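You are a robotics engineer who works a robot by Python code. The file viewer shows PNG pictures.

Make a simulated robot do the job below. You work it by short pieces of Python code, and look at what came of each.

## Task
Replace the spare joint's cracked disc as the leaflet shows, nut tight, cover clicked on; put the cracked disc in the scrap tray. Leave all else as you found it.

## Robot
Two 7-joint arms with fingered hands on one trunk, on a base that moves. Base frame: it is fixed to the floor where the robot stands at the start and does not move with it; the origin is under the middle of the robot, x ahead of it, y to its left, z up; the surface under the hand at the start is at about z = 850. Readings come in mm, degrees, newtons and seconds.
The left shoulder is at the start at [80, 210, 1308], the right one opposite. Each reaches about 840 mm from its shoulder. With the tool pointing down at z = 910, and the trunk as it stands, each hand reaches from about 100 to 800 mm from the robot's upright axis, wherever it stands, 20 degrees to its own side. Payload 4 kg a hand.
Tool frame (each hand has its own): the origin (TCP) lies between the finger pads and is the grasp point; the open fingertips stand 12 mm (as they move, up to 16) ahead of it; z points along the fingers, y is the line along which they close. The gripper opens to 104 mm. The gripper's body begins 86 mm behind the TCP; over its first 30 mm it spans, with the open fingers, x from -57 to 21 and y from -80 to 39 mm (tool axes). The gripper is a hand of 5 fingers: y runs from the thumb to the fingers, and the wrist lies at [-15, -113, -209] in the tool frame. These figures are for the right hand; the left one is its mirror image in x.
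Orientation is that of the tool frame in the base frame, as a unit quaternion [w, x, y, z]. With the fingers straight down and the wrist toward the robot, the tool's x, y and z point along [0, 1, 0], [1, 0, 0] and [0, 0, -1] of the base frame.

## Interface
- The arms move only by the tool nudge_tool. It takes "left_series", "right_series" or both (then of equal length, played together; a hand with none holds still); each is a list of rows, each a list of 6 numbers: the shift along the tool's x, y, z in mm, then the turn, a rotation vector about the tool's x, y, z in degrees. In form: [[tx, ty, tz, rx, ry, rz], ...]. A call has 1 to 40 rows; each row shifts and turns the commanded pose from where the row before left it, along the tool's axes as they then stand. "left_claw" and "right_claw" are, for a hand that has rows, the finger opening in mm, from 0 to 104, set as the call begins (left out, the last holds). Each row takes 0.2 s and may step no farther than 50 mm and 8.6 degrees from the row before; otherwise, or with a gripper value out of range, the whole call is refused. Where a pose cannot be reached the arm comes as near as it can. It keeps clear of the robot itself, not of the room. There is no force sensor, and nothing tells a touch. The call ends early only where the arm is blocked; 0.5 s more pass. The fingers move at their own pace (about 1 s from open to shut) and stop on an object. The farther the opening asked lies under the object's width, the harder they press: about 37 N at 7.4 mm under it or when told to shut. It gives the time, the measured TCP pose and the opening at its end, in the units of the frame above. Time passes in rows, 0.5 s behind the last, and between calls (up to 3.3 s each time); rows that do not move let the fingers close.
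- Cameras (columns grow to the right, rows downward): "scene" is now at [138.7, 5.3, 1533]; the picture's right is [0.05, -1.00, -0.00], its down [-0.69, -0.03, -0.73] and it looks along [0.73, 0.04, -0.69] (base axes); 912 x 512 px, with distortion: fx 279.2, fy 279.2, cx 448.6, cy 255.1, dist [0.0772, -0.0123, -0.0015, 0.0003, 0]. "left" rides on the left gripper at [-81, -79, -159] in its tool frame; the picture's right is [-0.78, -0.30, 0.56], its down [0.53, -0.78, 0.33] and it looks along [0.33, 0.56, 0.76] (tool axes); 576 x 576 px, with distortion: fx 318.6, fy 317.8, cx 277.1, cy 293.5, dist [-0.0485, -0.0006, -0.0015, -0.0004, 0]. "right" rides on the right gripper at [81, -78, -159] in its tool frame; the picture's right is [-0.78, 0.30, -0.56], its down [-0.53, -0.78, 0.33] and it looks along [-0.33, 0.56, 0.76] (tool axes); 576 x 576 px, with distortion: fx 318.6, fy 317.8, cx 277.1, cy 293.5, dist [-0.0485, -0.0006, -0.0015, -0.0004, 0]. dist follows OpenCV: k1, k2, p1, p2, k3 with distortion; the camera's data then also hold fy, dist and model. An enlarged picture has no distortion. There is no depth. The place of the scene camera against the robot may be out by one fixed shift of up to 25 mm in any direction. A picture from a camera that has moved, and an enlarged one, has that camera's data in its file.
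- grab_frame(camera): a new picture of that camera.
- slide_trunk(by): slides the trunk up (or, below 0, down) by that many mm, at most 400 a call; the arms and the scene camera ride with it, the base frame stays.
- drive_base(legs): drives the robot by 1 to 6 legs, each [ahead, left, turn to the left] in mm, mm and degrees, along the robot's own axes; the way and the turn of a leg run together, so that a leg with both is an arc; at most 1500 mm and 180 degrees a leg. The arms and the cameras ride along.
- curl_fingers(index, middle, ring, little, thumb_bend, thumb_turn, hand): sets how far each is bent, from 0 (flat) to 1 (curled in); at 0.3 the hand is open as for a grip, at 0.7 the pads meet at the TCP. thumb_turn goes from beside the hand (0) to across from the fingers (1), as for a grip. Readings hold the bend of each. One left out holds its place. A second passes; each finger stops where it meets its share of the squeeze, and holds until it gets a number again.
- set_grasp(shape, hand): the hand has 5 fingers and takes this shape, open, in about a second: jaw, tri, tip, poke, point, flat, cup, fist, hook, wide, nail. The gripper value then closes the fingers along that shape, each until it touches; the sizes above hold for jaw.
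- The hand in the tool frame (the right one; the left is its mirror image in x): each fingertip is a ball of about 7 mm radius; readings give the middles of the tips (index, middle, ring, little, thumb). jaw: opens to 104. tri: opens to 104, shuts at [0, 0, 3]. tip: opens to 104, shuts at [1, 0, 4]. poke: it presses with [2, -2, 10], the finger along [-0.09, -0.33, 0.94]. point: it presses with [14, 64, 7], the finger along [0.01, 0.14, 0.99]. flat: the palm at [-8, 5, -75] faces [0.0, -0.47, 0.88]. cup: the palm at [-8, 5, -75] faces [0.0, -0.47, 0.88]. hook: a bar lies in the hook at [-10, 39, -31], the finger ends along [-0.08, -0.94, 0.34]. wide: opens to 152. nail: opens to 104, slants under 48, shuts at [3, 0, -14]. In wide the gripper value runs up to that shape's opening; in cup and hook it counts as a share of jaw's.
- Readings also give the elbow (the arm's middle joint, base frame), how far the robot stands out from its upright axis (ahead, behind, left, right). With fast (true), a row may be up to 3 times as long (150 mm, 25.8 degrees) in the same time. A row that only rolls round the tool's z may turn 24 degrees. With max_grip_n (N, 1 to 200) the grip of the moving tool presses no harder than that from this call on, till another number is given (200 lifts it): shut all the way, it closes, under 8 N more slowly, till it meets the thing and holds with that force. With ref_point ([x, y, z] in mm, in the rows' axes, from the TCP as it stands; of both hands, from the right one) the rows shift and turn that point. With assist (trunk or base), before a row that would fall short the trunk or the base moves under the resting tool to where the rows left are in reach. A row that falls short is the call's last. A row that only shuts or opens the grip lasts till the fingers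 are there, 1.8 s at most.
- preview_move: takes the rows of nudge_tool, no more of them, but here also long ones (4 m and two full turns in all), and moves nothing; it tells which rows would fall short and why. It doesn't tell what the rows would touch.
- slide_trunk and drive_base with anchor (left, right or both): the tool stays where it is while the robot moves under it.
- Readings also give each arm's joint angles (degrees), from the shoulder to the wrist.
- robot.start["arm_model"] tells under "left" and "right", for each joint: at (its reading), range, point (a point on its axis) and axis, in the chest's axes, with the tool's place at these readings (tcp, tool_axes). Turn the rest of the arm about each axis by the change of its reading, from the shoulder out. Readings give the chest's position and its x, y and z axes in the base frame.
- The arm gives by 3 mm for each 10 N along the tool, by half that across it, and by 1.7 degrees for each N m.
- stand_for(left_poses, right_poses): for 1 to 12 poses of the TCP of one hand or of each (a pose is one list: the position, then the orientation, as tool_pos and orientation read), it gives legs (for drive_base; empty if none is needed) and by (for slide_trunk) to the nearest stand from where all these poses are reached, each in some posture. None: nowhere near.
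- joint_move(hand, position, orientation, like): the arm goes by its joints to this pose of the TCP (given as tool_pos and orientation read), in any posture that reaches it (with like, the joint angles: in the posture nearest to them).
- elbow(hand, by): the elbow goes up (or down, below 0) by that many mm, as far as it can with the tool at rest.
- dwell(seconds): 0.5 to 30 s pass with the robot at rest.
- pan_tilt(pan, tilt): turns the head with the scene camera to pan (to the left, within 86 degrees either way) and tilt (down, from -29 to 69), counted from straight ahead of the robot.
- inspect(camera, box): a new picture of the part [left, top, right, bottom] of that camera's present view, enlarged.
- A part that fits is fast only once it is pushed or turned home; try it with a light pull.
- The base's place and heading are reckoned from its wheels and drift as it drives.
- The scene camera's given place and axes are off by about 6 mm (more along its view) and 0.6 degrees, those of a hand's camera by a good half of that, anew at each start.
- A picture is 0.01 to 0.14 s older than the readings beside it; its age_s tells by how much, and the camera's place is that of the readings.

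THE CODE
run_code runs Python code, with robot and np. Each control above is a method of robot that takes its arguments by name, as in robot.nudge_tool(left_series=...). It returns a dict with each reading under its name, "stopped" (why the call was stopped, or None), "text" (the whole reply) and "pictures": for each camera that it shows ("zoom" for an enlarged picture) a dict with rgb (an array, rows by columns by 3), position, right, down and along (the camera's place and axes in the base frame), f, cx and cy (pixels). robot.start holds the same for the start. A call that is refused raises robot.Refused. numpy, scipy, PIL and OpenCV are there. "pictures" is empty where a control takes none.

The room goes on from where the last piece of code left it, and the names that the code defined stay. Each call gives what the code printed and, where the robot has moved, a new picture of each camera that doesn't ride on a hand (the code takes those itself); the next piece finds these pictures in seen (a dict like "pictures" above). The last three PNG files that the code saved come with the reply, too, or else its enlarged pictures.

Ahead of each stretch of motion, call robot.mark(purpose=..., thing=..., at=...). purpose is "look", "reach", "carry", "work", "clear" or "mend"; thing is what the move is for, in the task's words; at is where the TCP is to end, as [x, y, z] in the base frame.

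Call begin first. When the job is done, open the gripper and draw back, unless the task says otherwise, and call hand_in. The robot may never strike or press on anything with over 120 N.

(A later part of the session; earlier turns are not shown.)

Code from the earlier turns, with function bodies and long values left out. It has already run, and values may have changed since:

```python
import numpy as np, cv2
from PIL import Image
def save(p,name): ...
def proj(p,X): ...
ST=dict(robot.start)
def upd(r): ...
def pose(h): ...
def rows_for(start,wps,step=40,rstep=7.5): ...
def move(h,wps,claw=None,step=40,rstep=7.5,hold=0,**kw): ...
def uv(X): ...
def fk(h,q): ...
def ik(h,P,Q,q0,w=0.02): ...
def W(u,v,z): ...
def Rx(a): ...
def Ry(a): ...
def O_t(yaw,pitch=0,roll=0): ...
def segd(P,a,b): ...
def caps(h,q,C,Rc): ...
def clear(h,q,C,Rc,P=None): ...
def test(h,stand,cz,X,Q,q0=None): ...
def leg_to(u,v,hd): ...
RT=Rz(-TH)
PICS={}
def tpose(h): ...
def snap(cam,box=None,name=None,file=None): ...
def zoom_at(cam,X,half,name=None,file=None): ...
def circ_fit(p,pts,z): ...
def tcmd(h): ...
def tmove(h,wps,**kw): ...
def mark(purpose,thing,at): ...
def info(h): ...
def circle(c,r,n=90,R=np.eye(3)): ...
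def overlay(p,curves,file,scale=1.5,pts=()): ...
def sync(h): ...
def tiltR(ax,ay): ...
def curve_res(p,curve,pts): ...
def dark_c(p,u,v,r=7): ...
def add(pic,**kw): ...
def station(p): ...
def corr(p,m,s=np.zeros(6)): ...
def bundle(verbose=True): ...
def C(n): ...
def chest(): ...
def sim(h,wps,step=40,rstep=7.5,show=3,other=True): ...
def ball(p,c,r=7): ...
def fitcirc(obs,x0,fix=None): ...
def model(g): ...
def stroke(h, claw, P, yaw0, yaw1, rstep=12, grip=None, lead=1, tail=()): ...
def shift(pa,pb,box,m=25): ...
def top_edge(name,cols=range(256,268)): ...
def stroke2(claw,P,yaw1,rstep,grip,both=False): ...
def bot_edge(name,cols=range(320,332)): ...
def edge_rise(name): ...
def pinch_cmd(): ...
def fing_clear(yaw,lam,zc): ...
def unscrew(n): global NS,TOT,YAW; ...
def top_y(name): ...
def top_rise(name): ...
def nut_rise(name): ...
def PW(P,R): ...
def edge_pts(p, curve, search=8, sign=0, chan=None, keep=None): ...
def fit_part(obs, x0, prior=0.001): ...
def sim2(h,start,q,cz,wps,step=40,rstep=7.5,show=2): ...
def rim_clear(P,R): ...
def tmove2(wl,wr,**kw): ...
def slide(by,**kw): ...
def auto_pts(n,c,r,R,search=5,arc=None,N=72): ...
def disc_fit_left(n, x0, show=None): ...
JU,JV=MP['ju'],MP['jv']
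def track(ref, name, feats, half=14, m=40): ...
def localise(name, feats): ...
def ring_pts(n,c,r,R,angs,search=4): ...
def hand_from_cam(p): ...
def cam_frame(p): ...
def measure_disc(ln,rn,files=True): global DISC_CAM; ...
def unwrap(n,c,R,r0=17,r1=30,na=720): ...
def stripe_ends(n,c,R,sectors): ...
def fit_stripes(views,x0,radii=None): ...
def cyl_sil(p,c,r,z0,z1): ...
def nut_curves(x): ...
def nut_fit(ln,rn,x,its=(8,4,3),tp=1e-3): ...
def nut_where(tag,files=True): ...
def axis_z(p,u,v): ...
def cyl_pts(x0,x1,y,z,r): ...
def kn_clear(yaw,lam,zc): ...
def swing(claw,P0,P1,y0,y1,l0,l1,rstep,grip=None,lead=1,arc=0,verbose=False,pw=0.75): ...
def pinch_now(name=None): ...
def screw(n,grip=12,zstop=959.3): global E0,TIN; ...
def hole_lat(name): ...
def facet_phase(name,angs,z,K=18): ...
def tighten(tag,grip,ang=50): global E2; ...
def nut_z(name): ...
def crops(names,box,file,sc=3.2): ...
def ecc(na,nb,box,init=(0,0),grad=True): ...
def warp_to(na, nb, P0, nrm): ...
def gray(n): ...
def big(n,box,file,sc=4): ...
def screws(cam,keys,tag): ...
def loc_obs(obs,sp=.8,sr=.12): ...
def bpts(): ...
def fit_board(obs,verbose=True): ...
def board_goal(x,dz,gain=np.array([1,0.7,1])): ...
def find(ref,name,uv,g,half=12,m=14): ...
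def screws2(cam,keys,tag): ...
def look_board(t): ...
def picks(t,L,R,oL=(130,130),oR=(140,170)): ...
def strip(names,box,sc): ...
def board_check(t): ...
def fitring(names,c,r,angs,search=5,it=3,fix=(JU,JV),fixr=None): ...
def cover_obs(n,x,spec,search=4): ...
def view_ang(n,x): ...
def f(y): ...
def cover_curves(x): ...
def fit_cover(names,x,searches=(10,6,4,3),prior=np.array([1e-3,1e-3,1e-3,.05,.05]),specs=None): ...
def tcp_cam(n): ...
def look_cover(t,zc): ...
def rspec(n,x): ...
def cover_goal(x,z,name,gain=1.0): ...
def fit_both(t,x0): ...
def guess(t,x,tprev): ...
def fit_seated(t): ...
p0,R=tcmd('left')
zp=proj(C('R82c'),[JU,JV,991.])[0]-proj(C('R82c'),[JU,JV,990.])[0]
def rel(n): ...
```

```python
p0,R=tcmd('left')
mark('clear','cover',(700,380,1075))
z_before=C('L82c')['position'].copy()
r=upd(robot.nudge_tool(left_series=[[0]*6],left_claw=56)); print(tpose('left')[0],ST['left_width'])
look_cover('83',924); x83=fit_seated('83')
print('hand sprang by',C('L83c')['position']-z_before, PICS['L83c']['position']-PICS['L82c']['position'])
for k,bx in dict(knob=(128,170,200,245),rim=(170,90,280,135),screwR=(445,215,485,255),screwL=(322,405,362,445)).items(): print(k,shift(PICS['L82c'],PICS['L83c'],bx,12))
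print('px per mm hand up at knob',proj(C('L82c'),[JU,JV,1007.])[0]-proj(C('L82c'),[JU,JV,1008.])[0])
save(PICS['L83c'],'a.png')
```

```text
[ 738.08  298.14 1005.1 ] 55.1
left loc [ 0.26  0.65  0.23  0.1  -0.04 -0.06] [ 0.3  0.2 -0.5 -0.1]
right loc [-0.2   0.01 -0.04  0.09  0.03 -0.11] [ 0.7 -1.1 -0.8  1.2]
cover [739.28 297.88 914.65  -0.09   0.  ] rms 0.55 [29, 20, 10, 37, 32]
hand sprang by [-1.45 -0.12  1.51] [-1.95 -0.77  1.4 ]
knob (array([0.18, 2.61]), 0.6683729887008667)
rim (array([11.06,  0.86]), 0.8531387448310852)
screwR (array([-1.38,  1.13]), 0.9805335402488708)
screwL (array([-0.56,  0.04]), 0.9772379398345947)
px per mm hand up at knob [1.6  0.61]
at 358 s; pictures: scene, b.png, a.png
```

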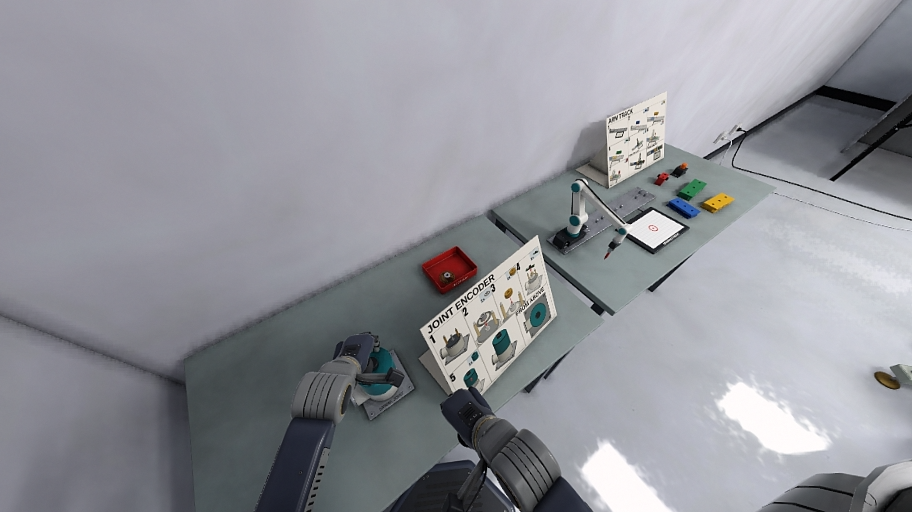

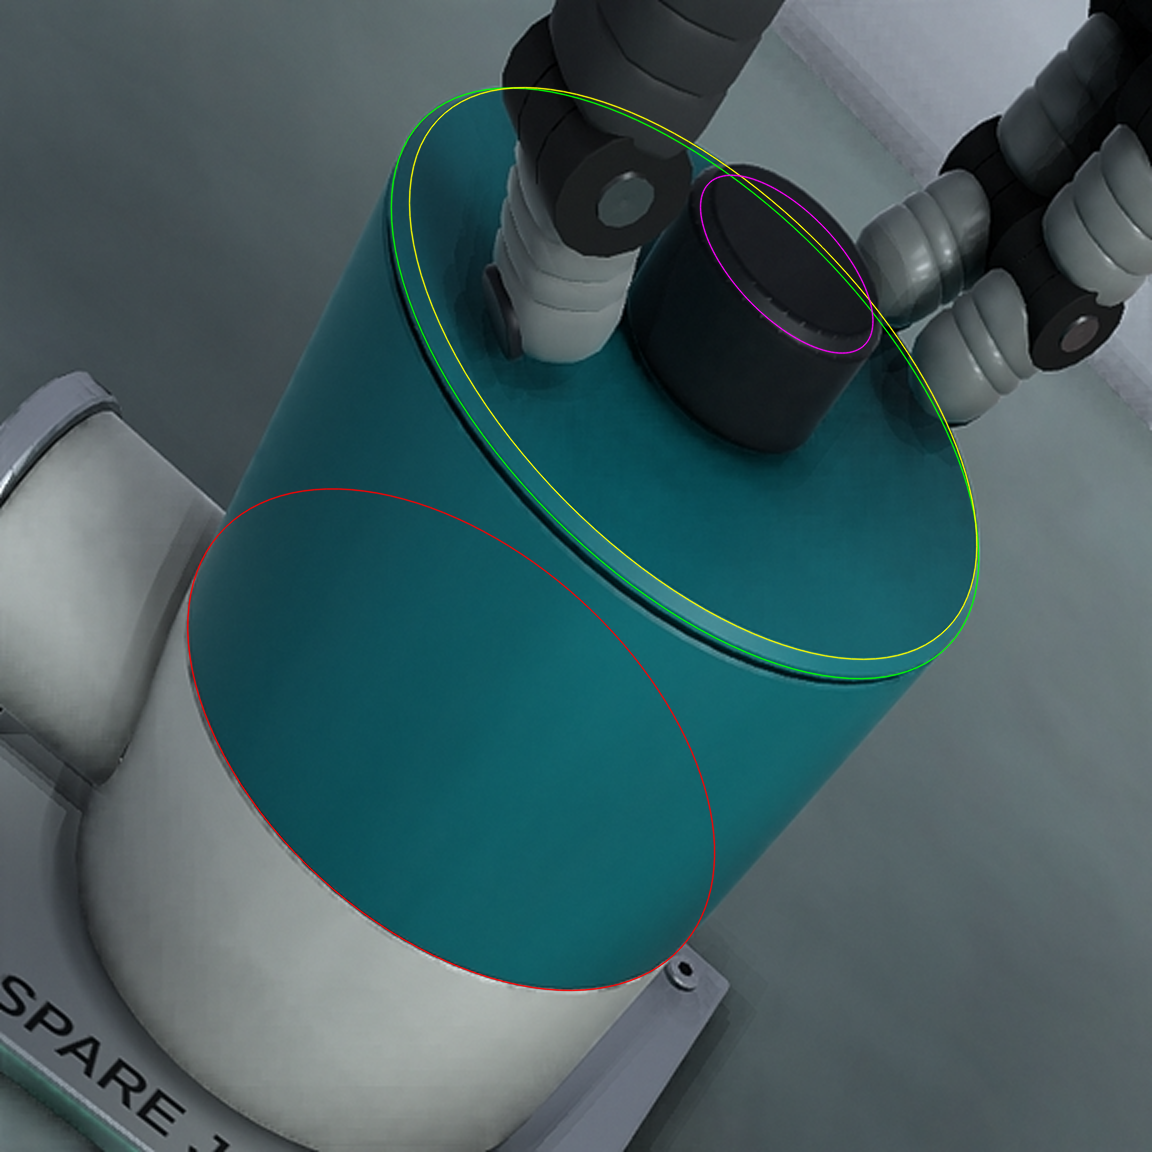

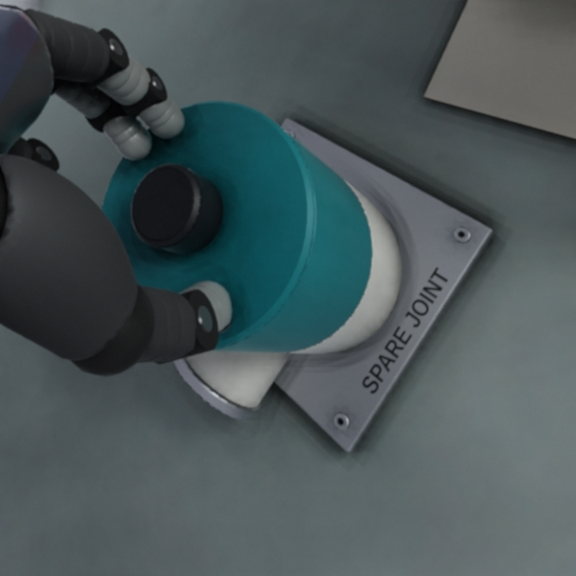

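```python
p0,R=tcmd('left')
mark('clear','cover',(715,450,1065))
tmove('left',[(p0+[0,0,30],R,30),(p0+[-4,25,58],R),(np.array([715,450,1060.]),O_t(-30))],claw=80)
snap('scene',[300,195,620,425],None,'a.png')
zoom_at('right',np.array([JU,JV,940.]),80,'R84c','b.png'); snap('left',None,'L84f','c.png')
```

```text
left pos [ 715.11  448.23 1065.5 ] err [ 0.11 -1.77  5.5 ] rot [-0.3  -0.71 -0.48] w 81.9 t 359.8
at 360 s; pictures: scene, a.png, b.png, c.png
```

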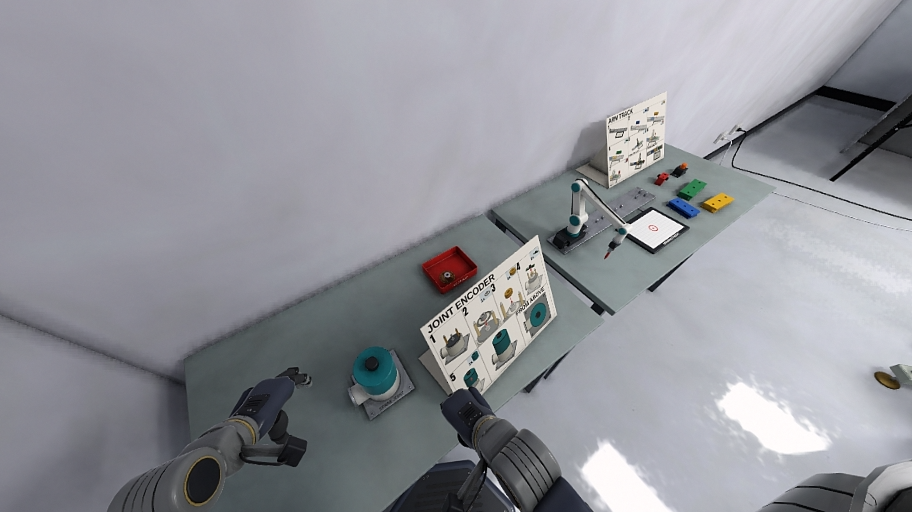

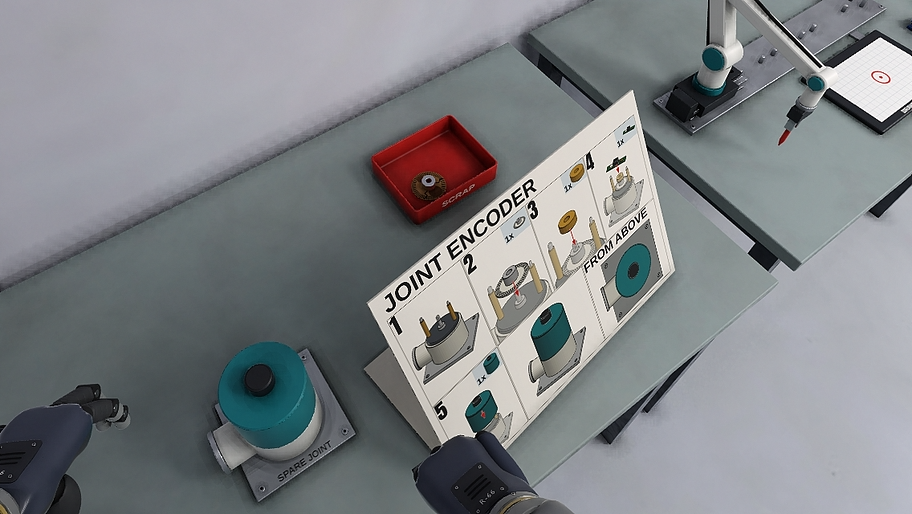

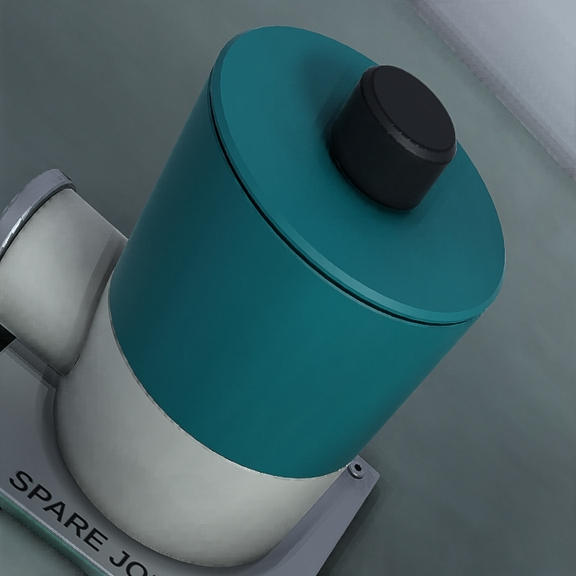

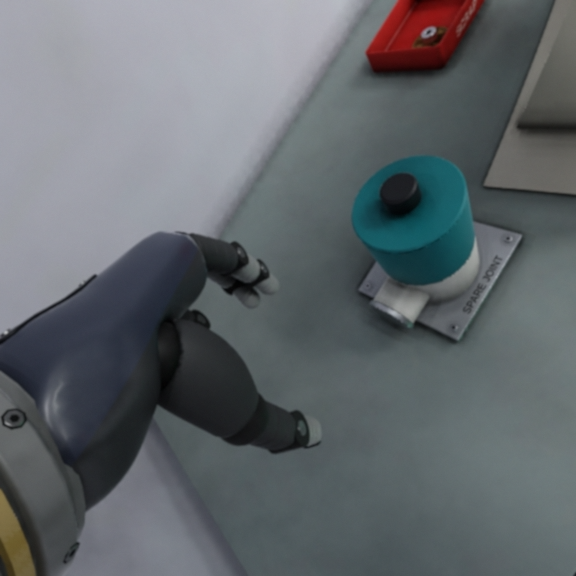

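```python
f=snap('scene'); s0=dict(robot.start['pictures']['scene'])
for k in('position','right','down','along'): s0[k]=RT@np.array(s0[k],float)
pts=np.array([(698,178,1115),(550,157,852),(877,3,880),(1002,3,880),(1002,-154,880),(877,-154,880),(JU,JV,1008)],float)
out=[]
for p in(s0,f):
    im=np.asarray(p['rgb']).astype(np.uint8).copy()
    for q in proj(p,pts): cv2.drawMarker(im,tuple(np.round(q).astype(int)),(255,0,255),cv2.MARKER_CROSS,7,1)
    out.append(cv2.resize(im,None,fx=1.5,fy=1.5,interpolation=cv2.INTER_CUBIC))
Image.fromarray(np.vstack(out)).save('a.png')
Cc,Rc=chest()
for h in('left','right'):
    q=np.array(ST[h+'_joint angles']); R_=Rc if np.linalg.norm(Cc+Rc@fk(h,q)[0]-tpose(h)[0])<10 else Rc.T
    print(h,tpose(h)[0],ST[h+'_width'],clear(h,q,Cc,R_))
```

```text
left [ 715.11  448.23 1065.5 ] 81.9 {'upper': 464, 'elbow': 495, 'fore': 336, 'wrist': 325, 'hand': 247, 'fing': 234, 'cam': 252}
right [ 517.78  205.86 1003.4 ] 38.7 {'upper': 491, 'elbow': 511, 'fore': 255, 'wrist': 260, 'hand': 108, 'fing': 51, 'cam': 247}
at 360 s; pictures: a.png
```

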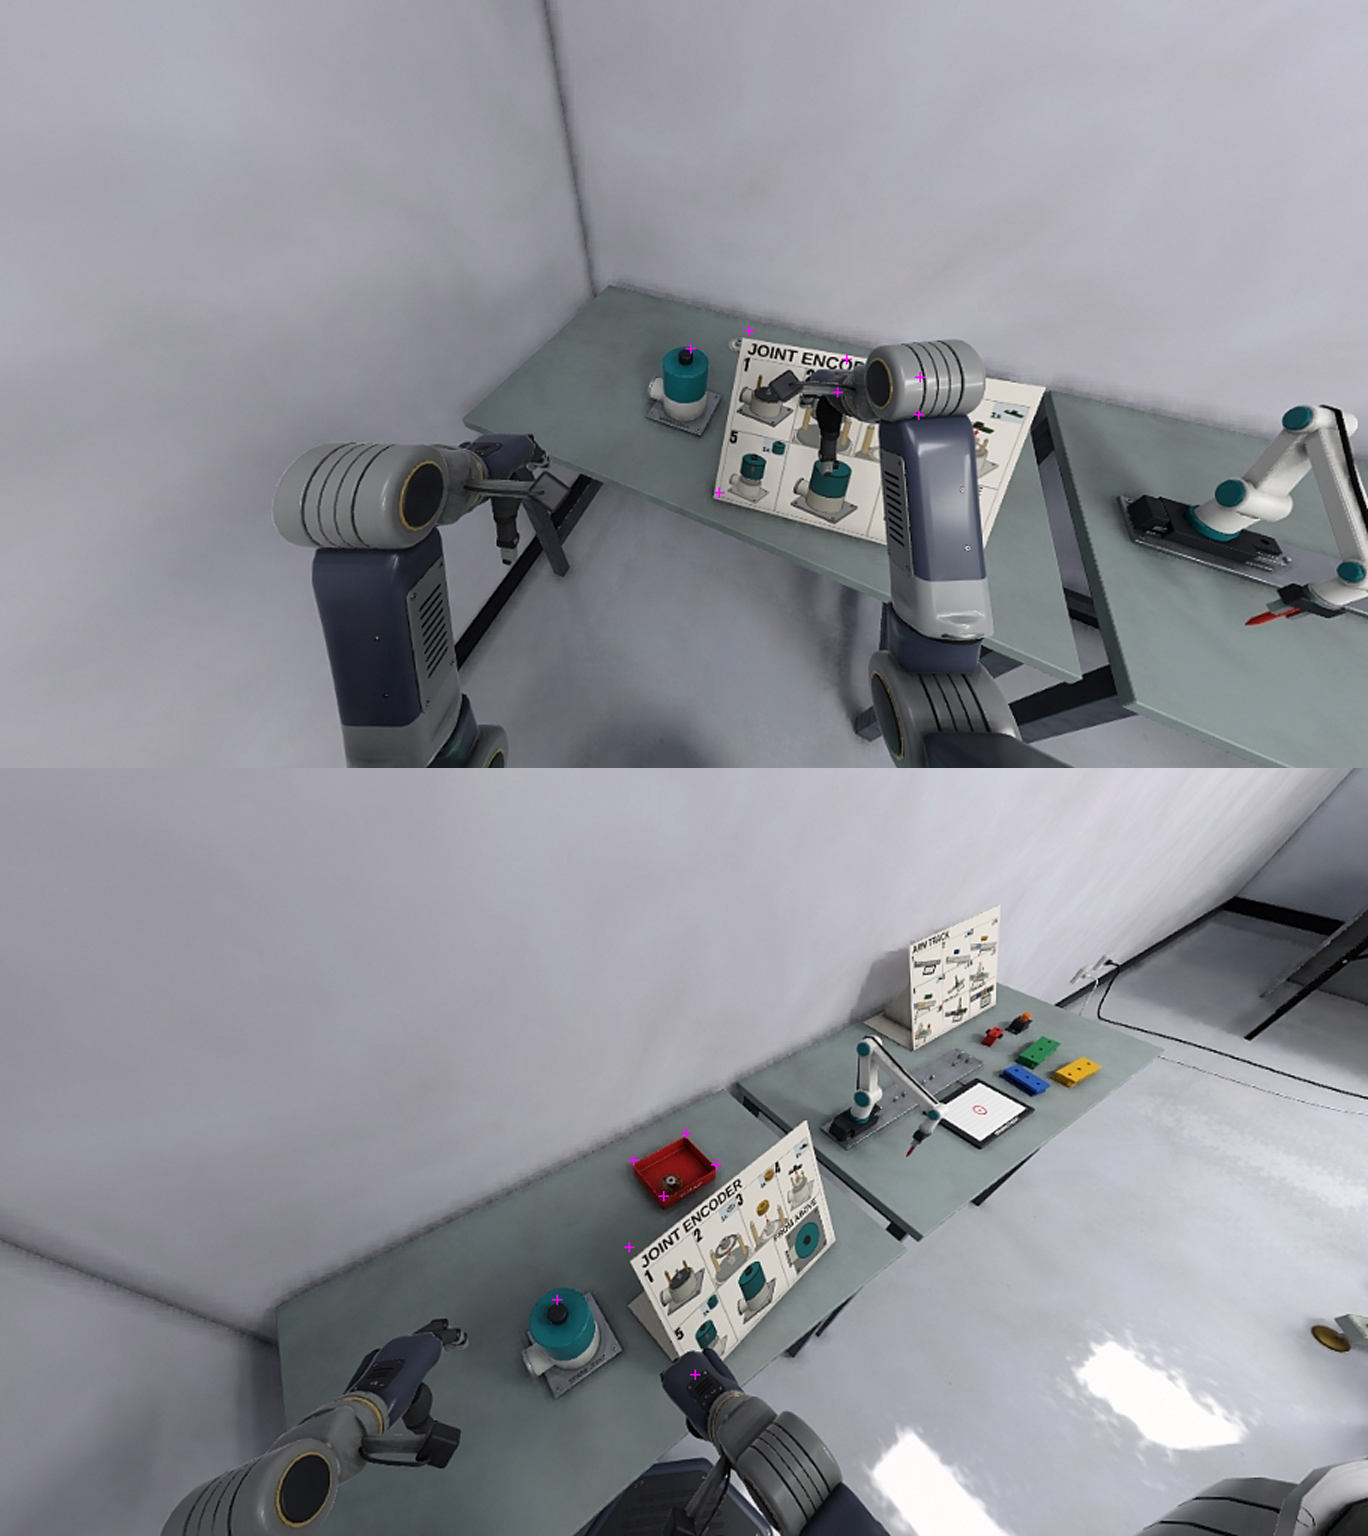

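Request:
hand_in()

```text
Handed in.
```

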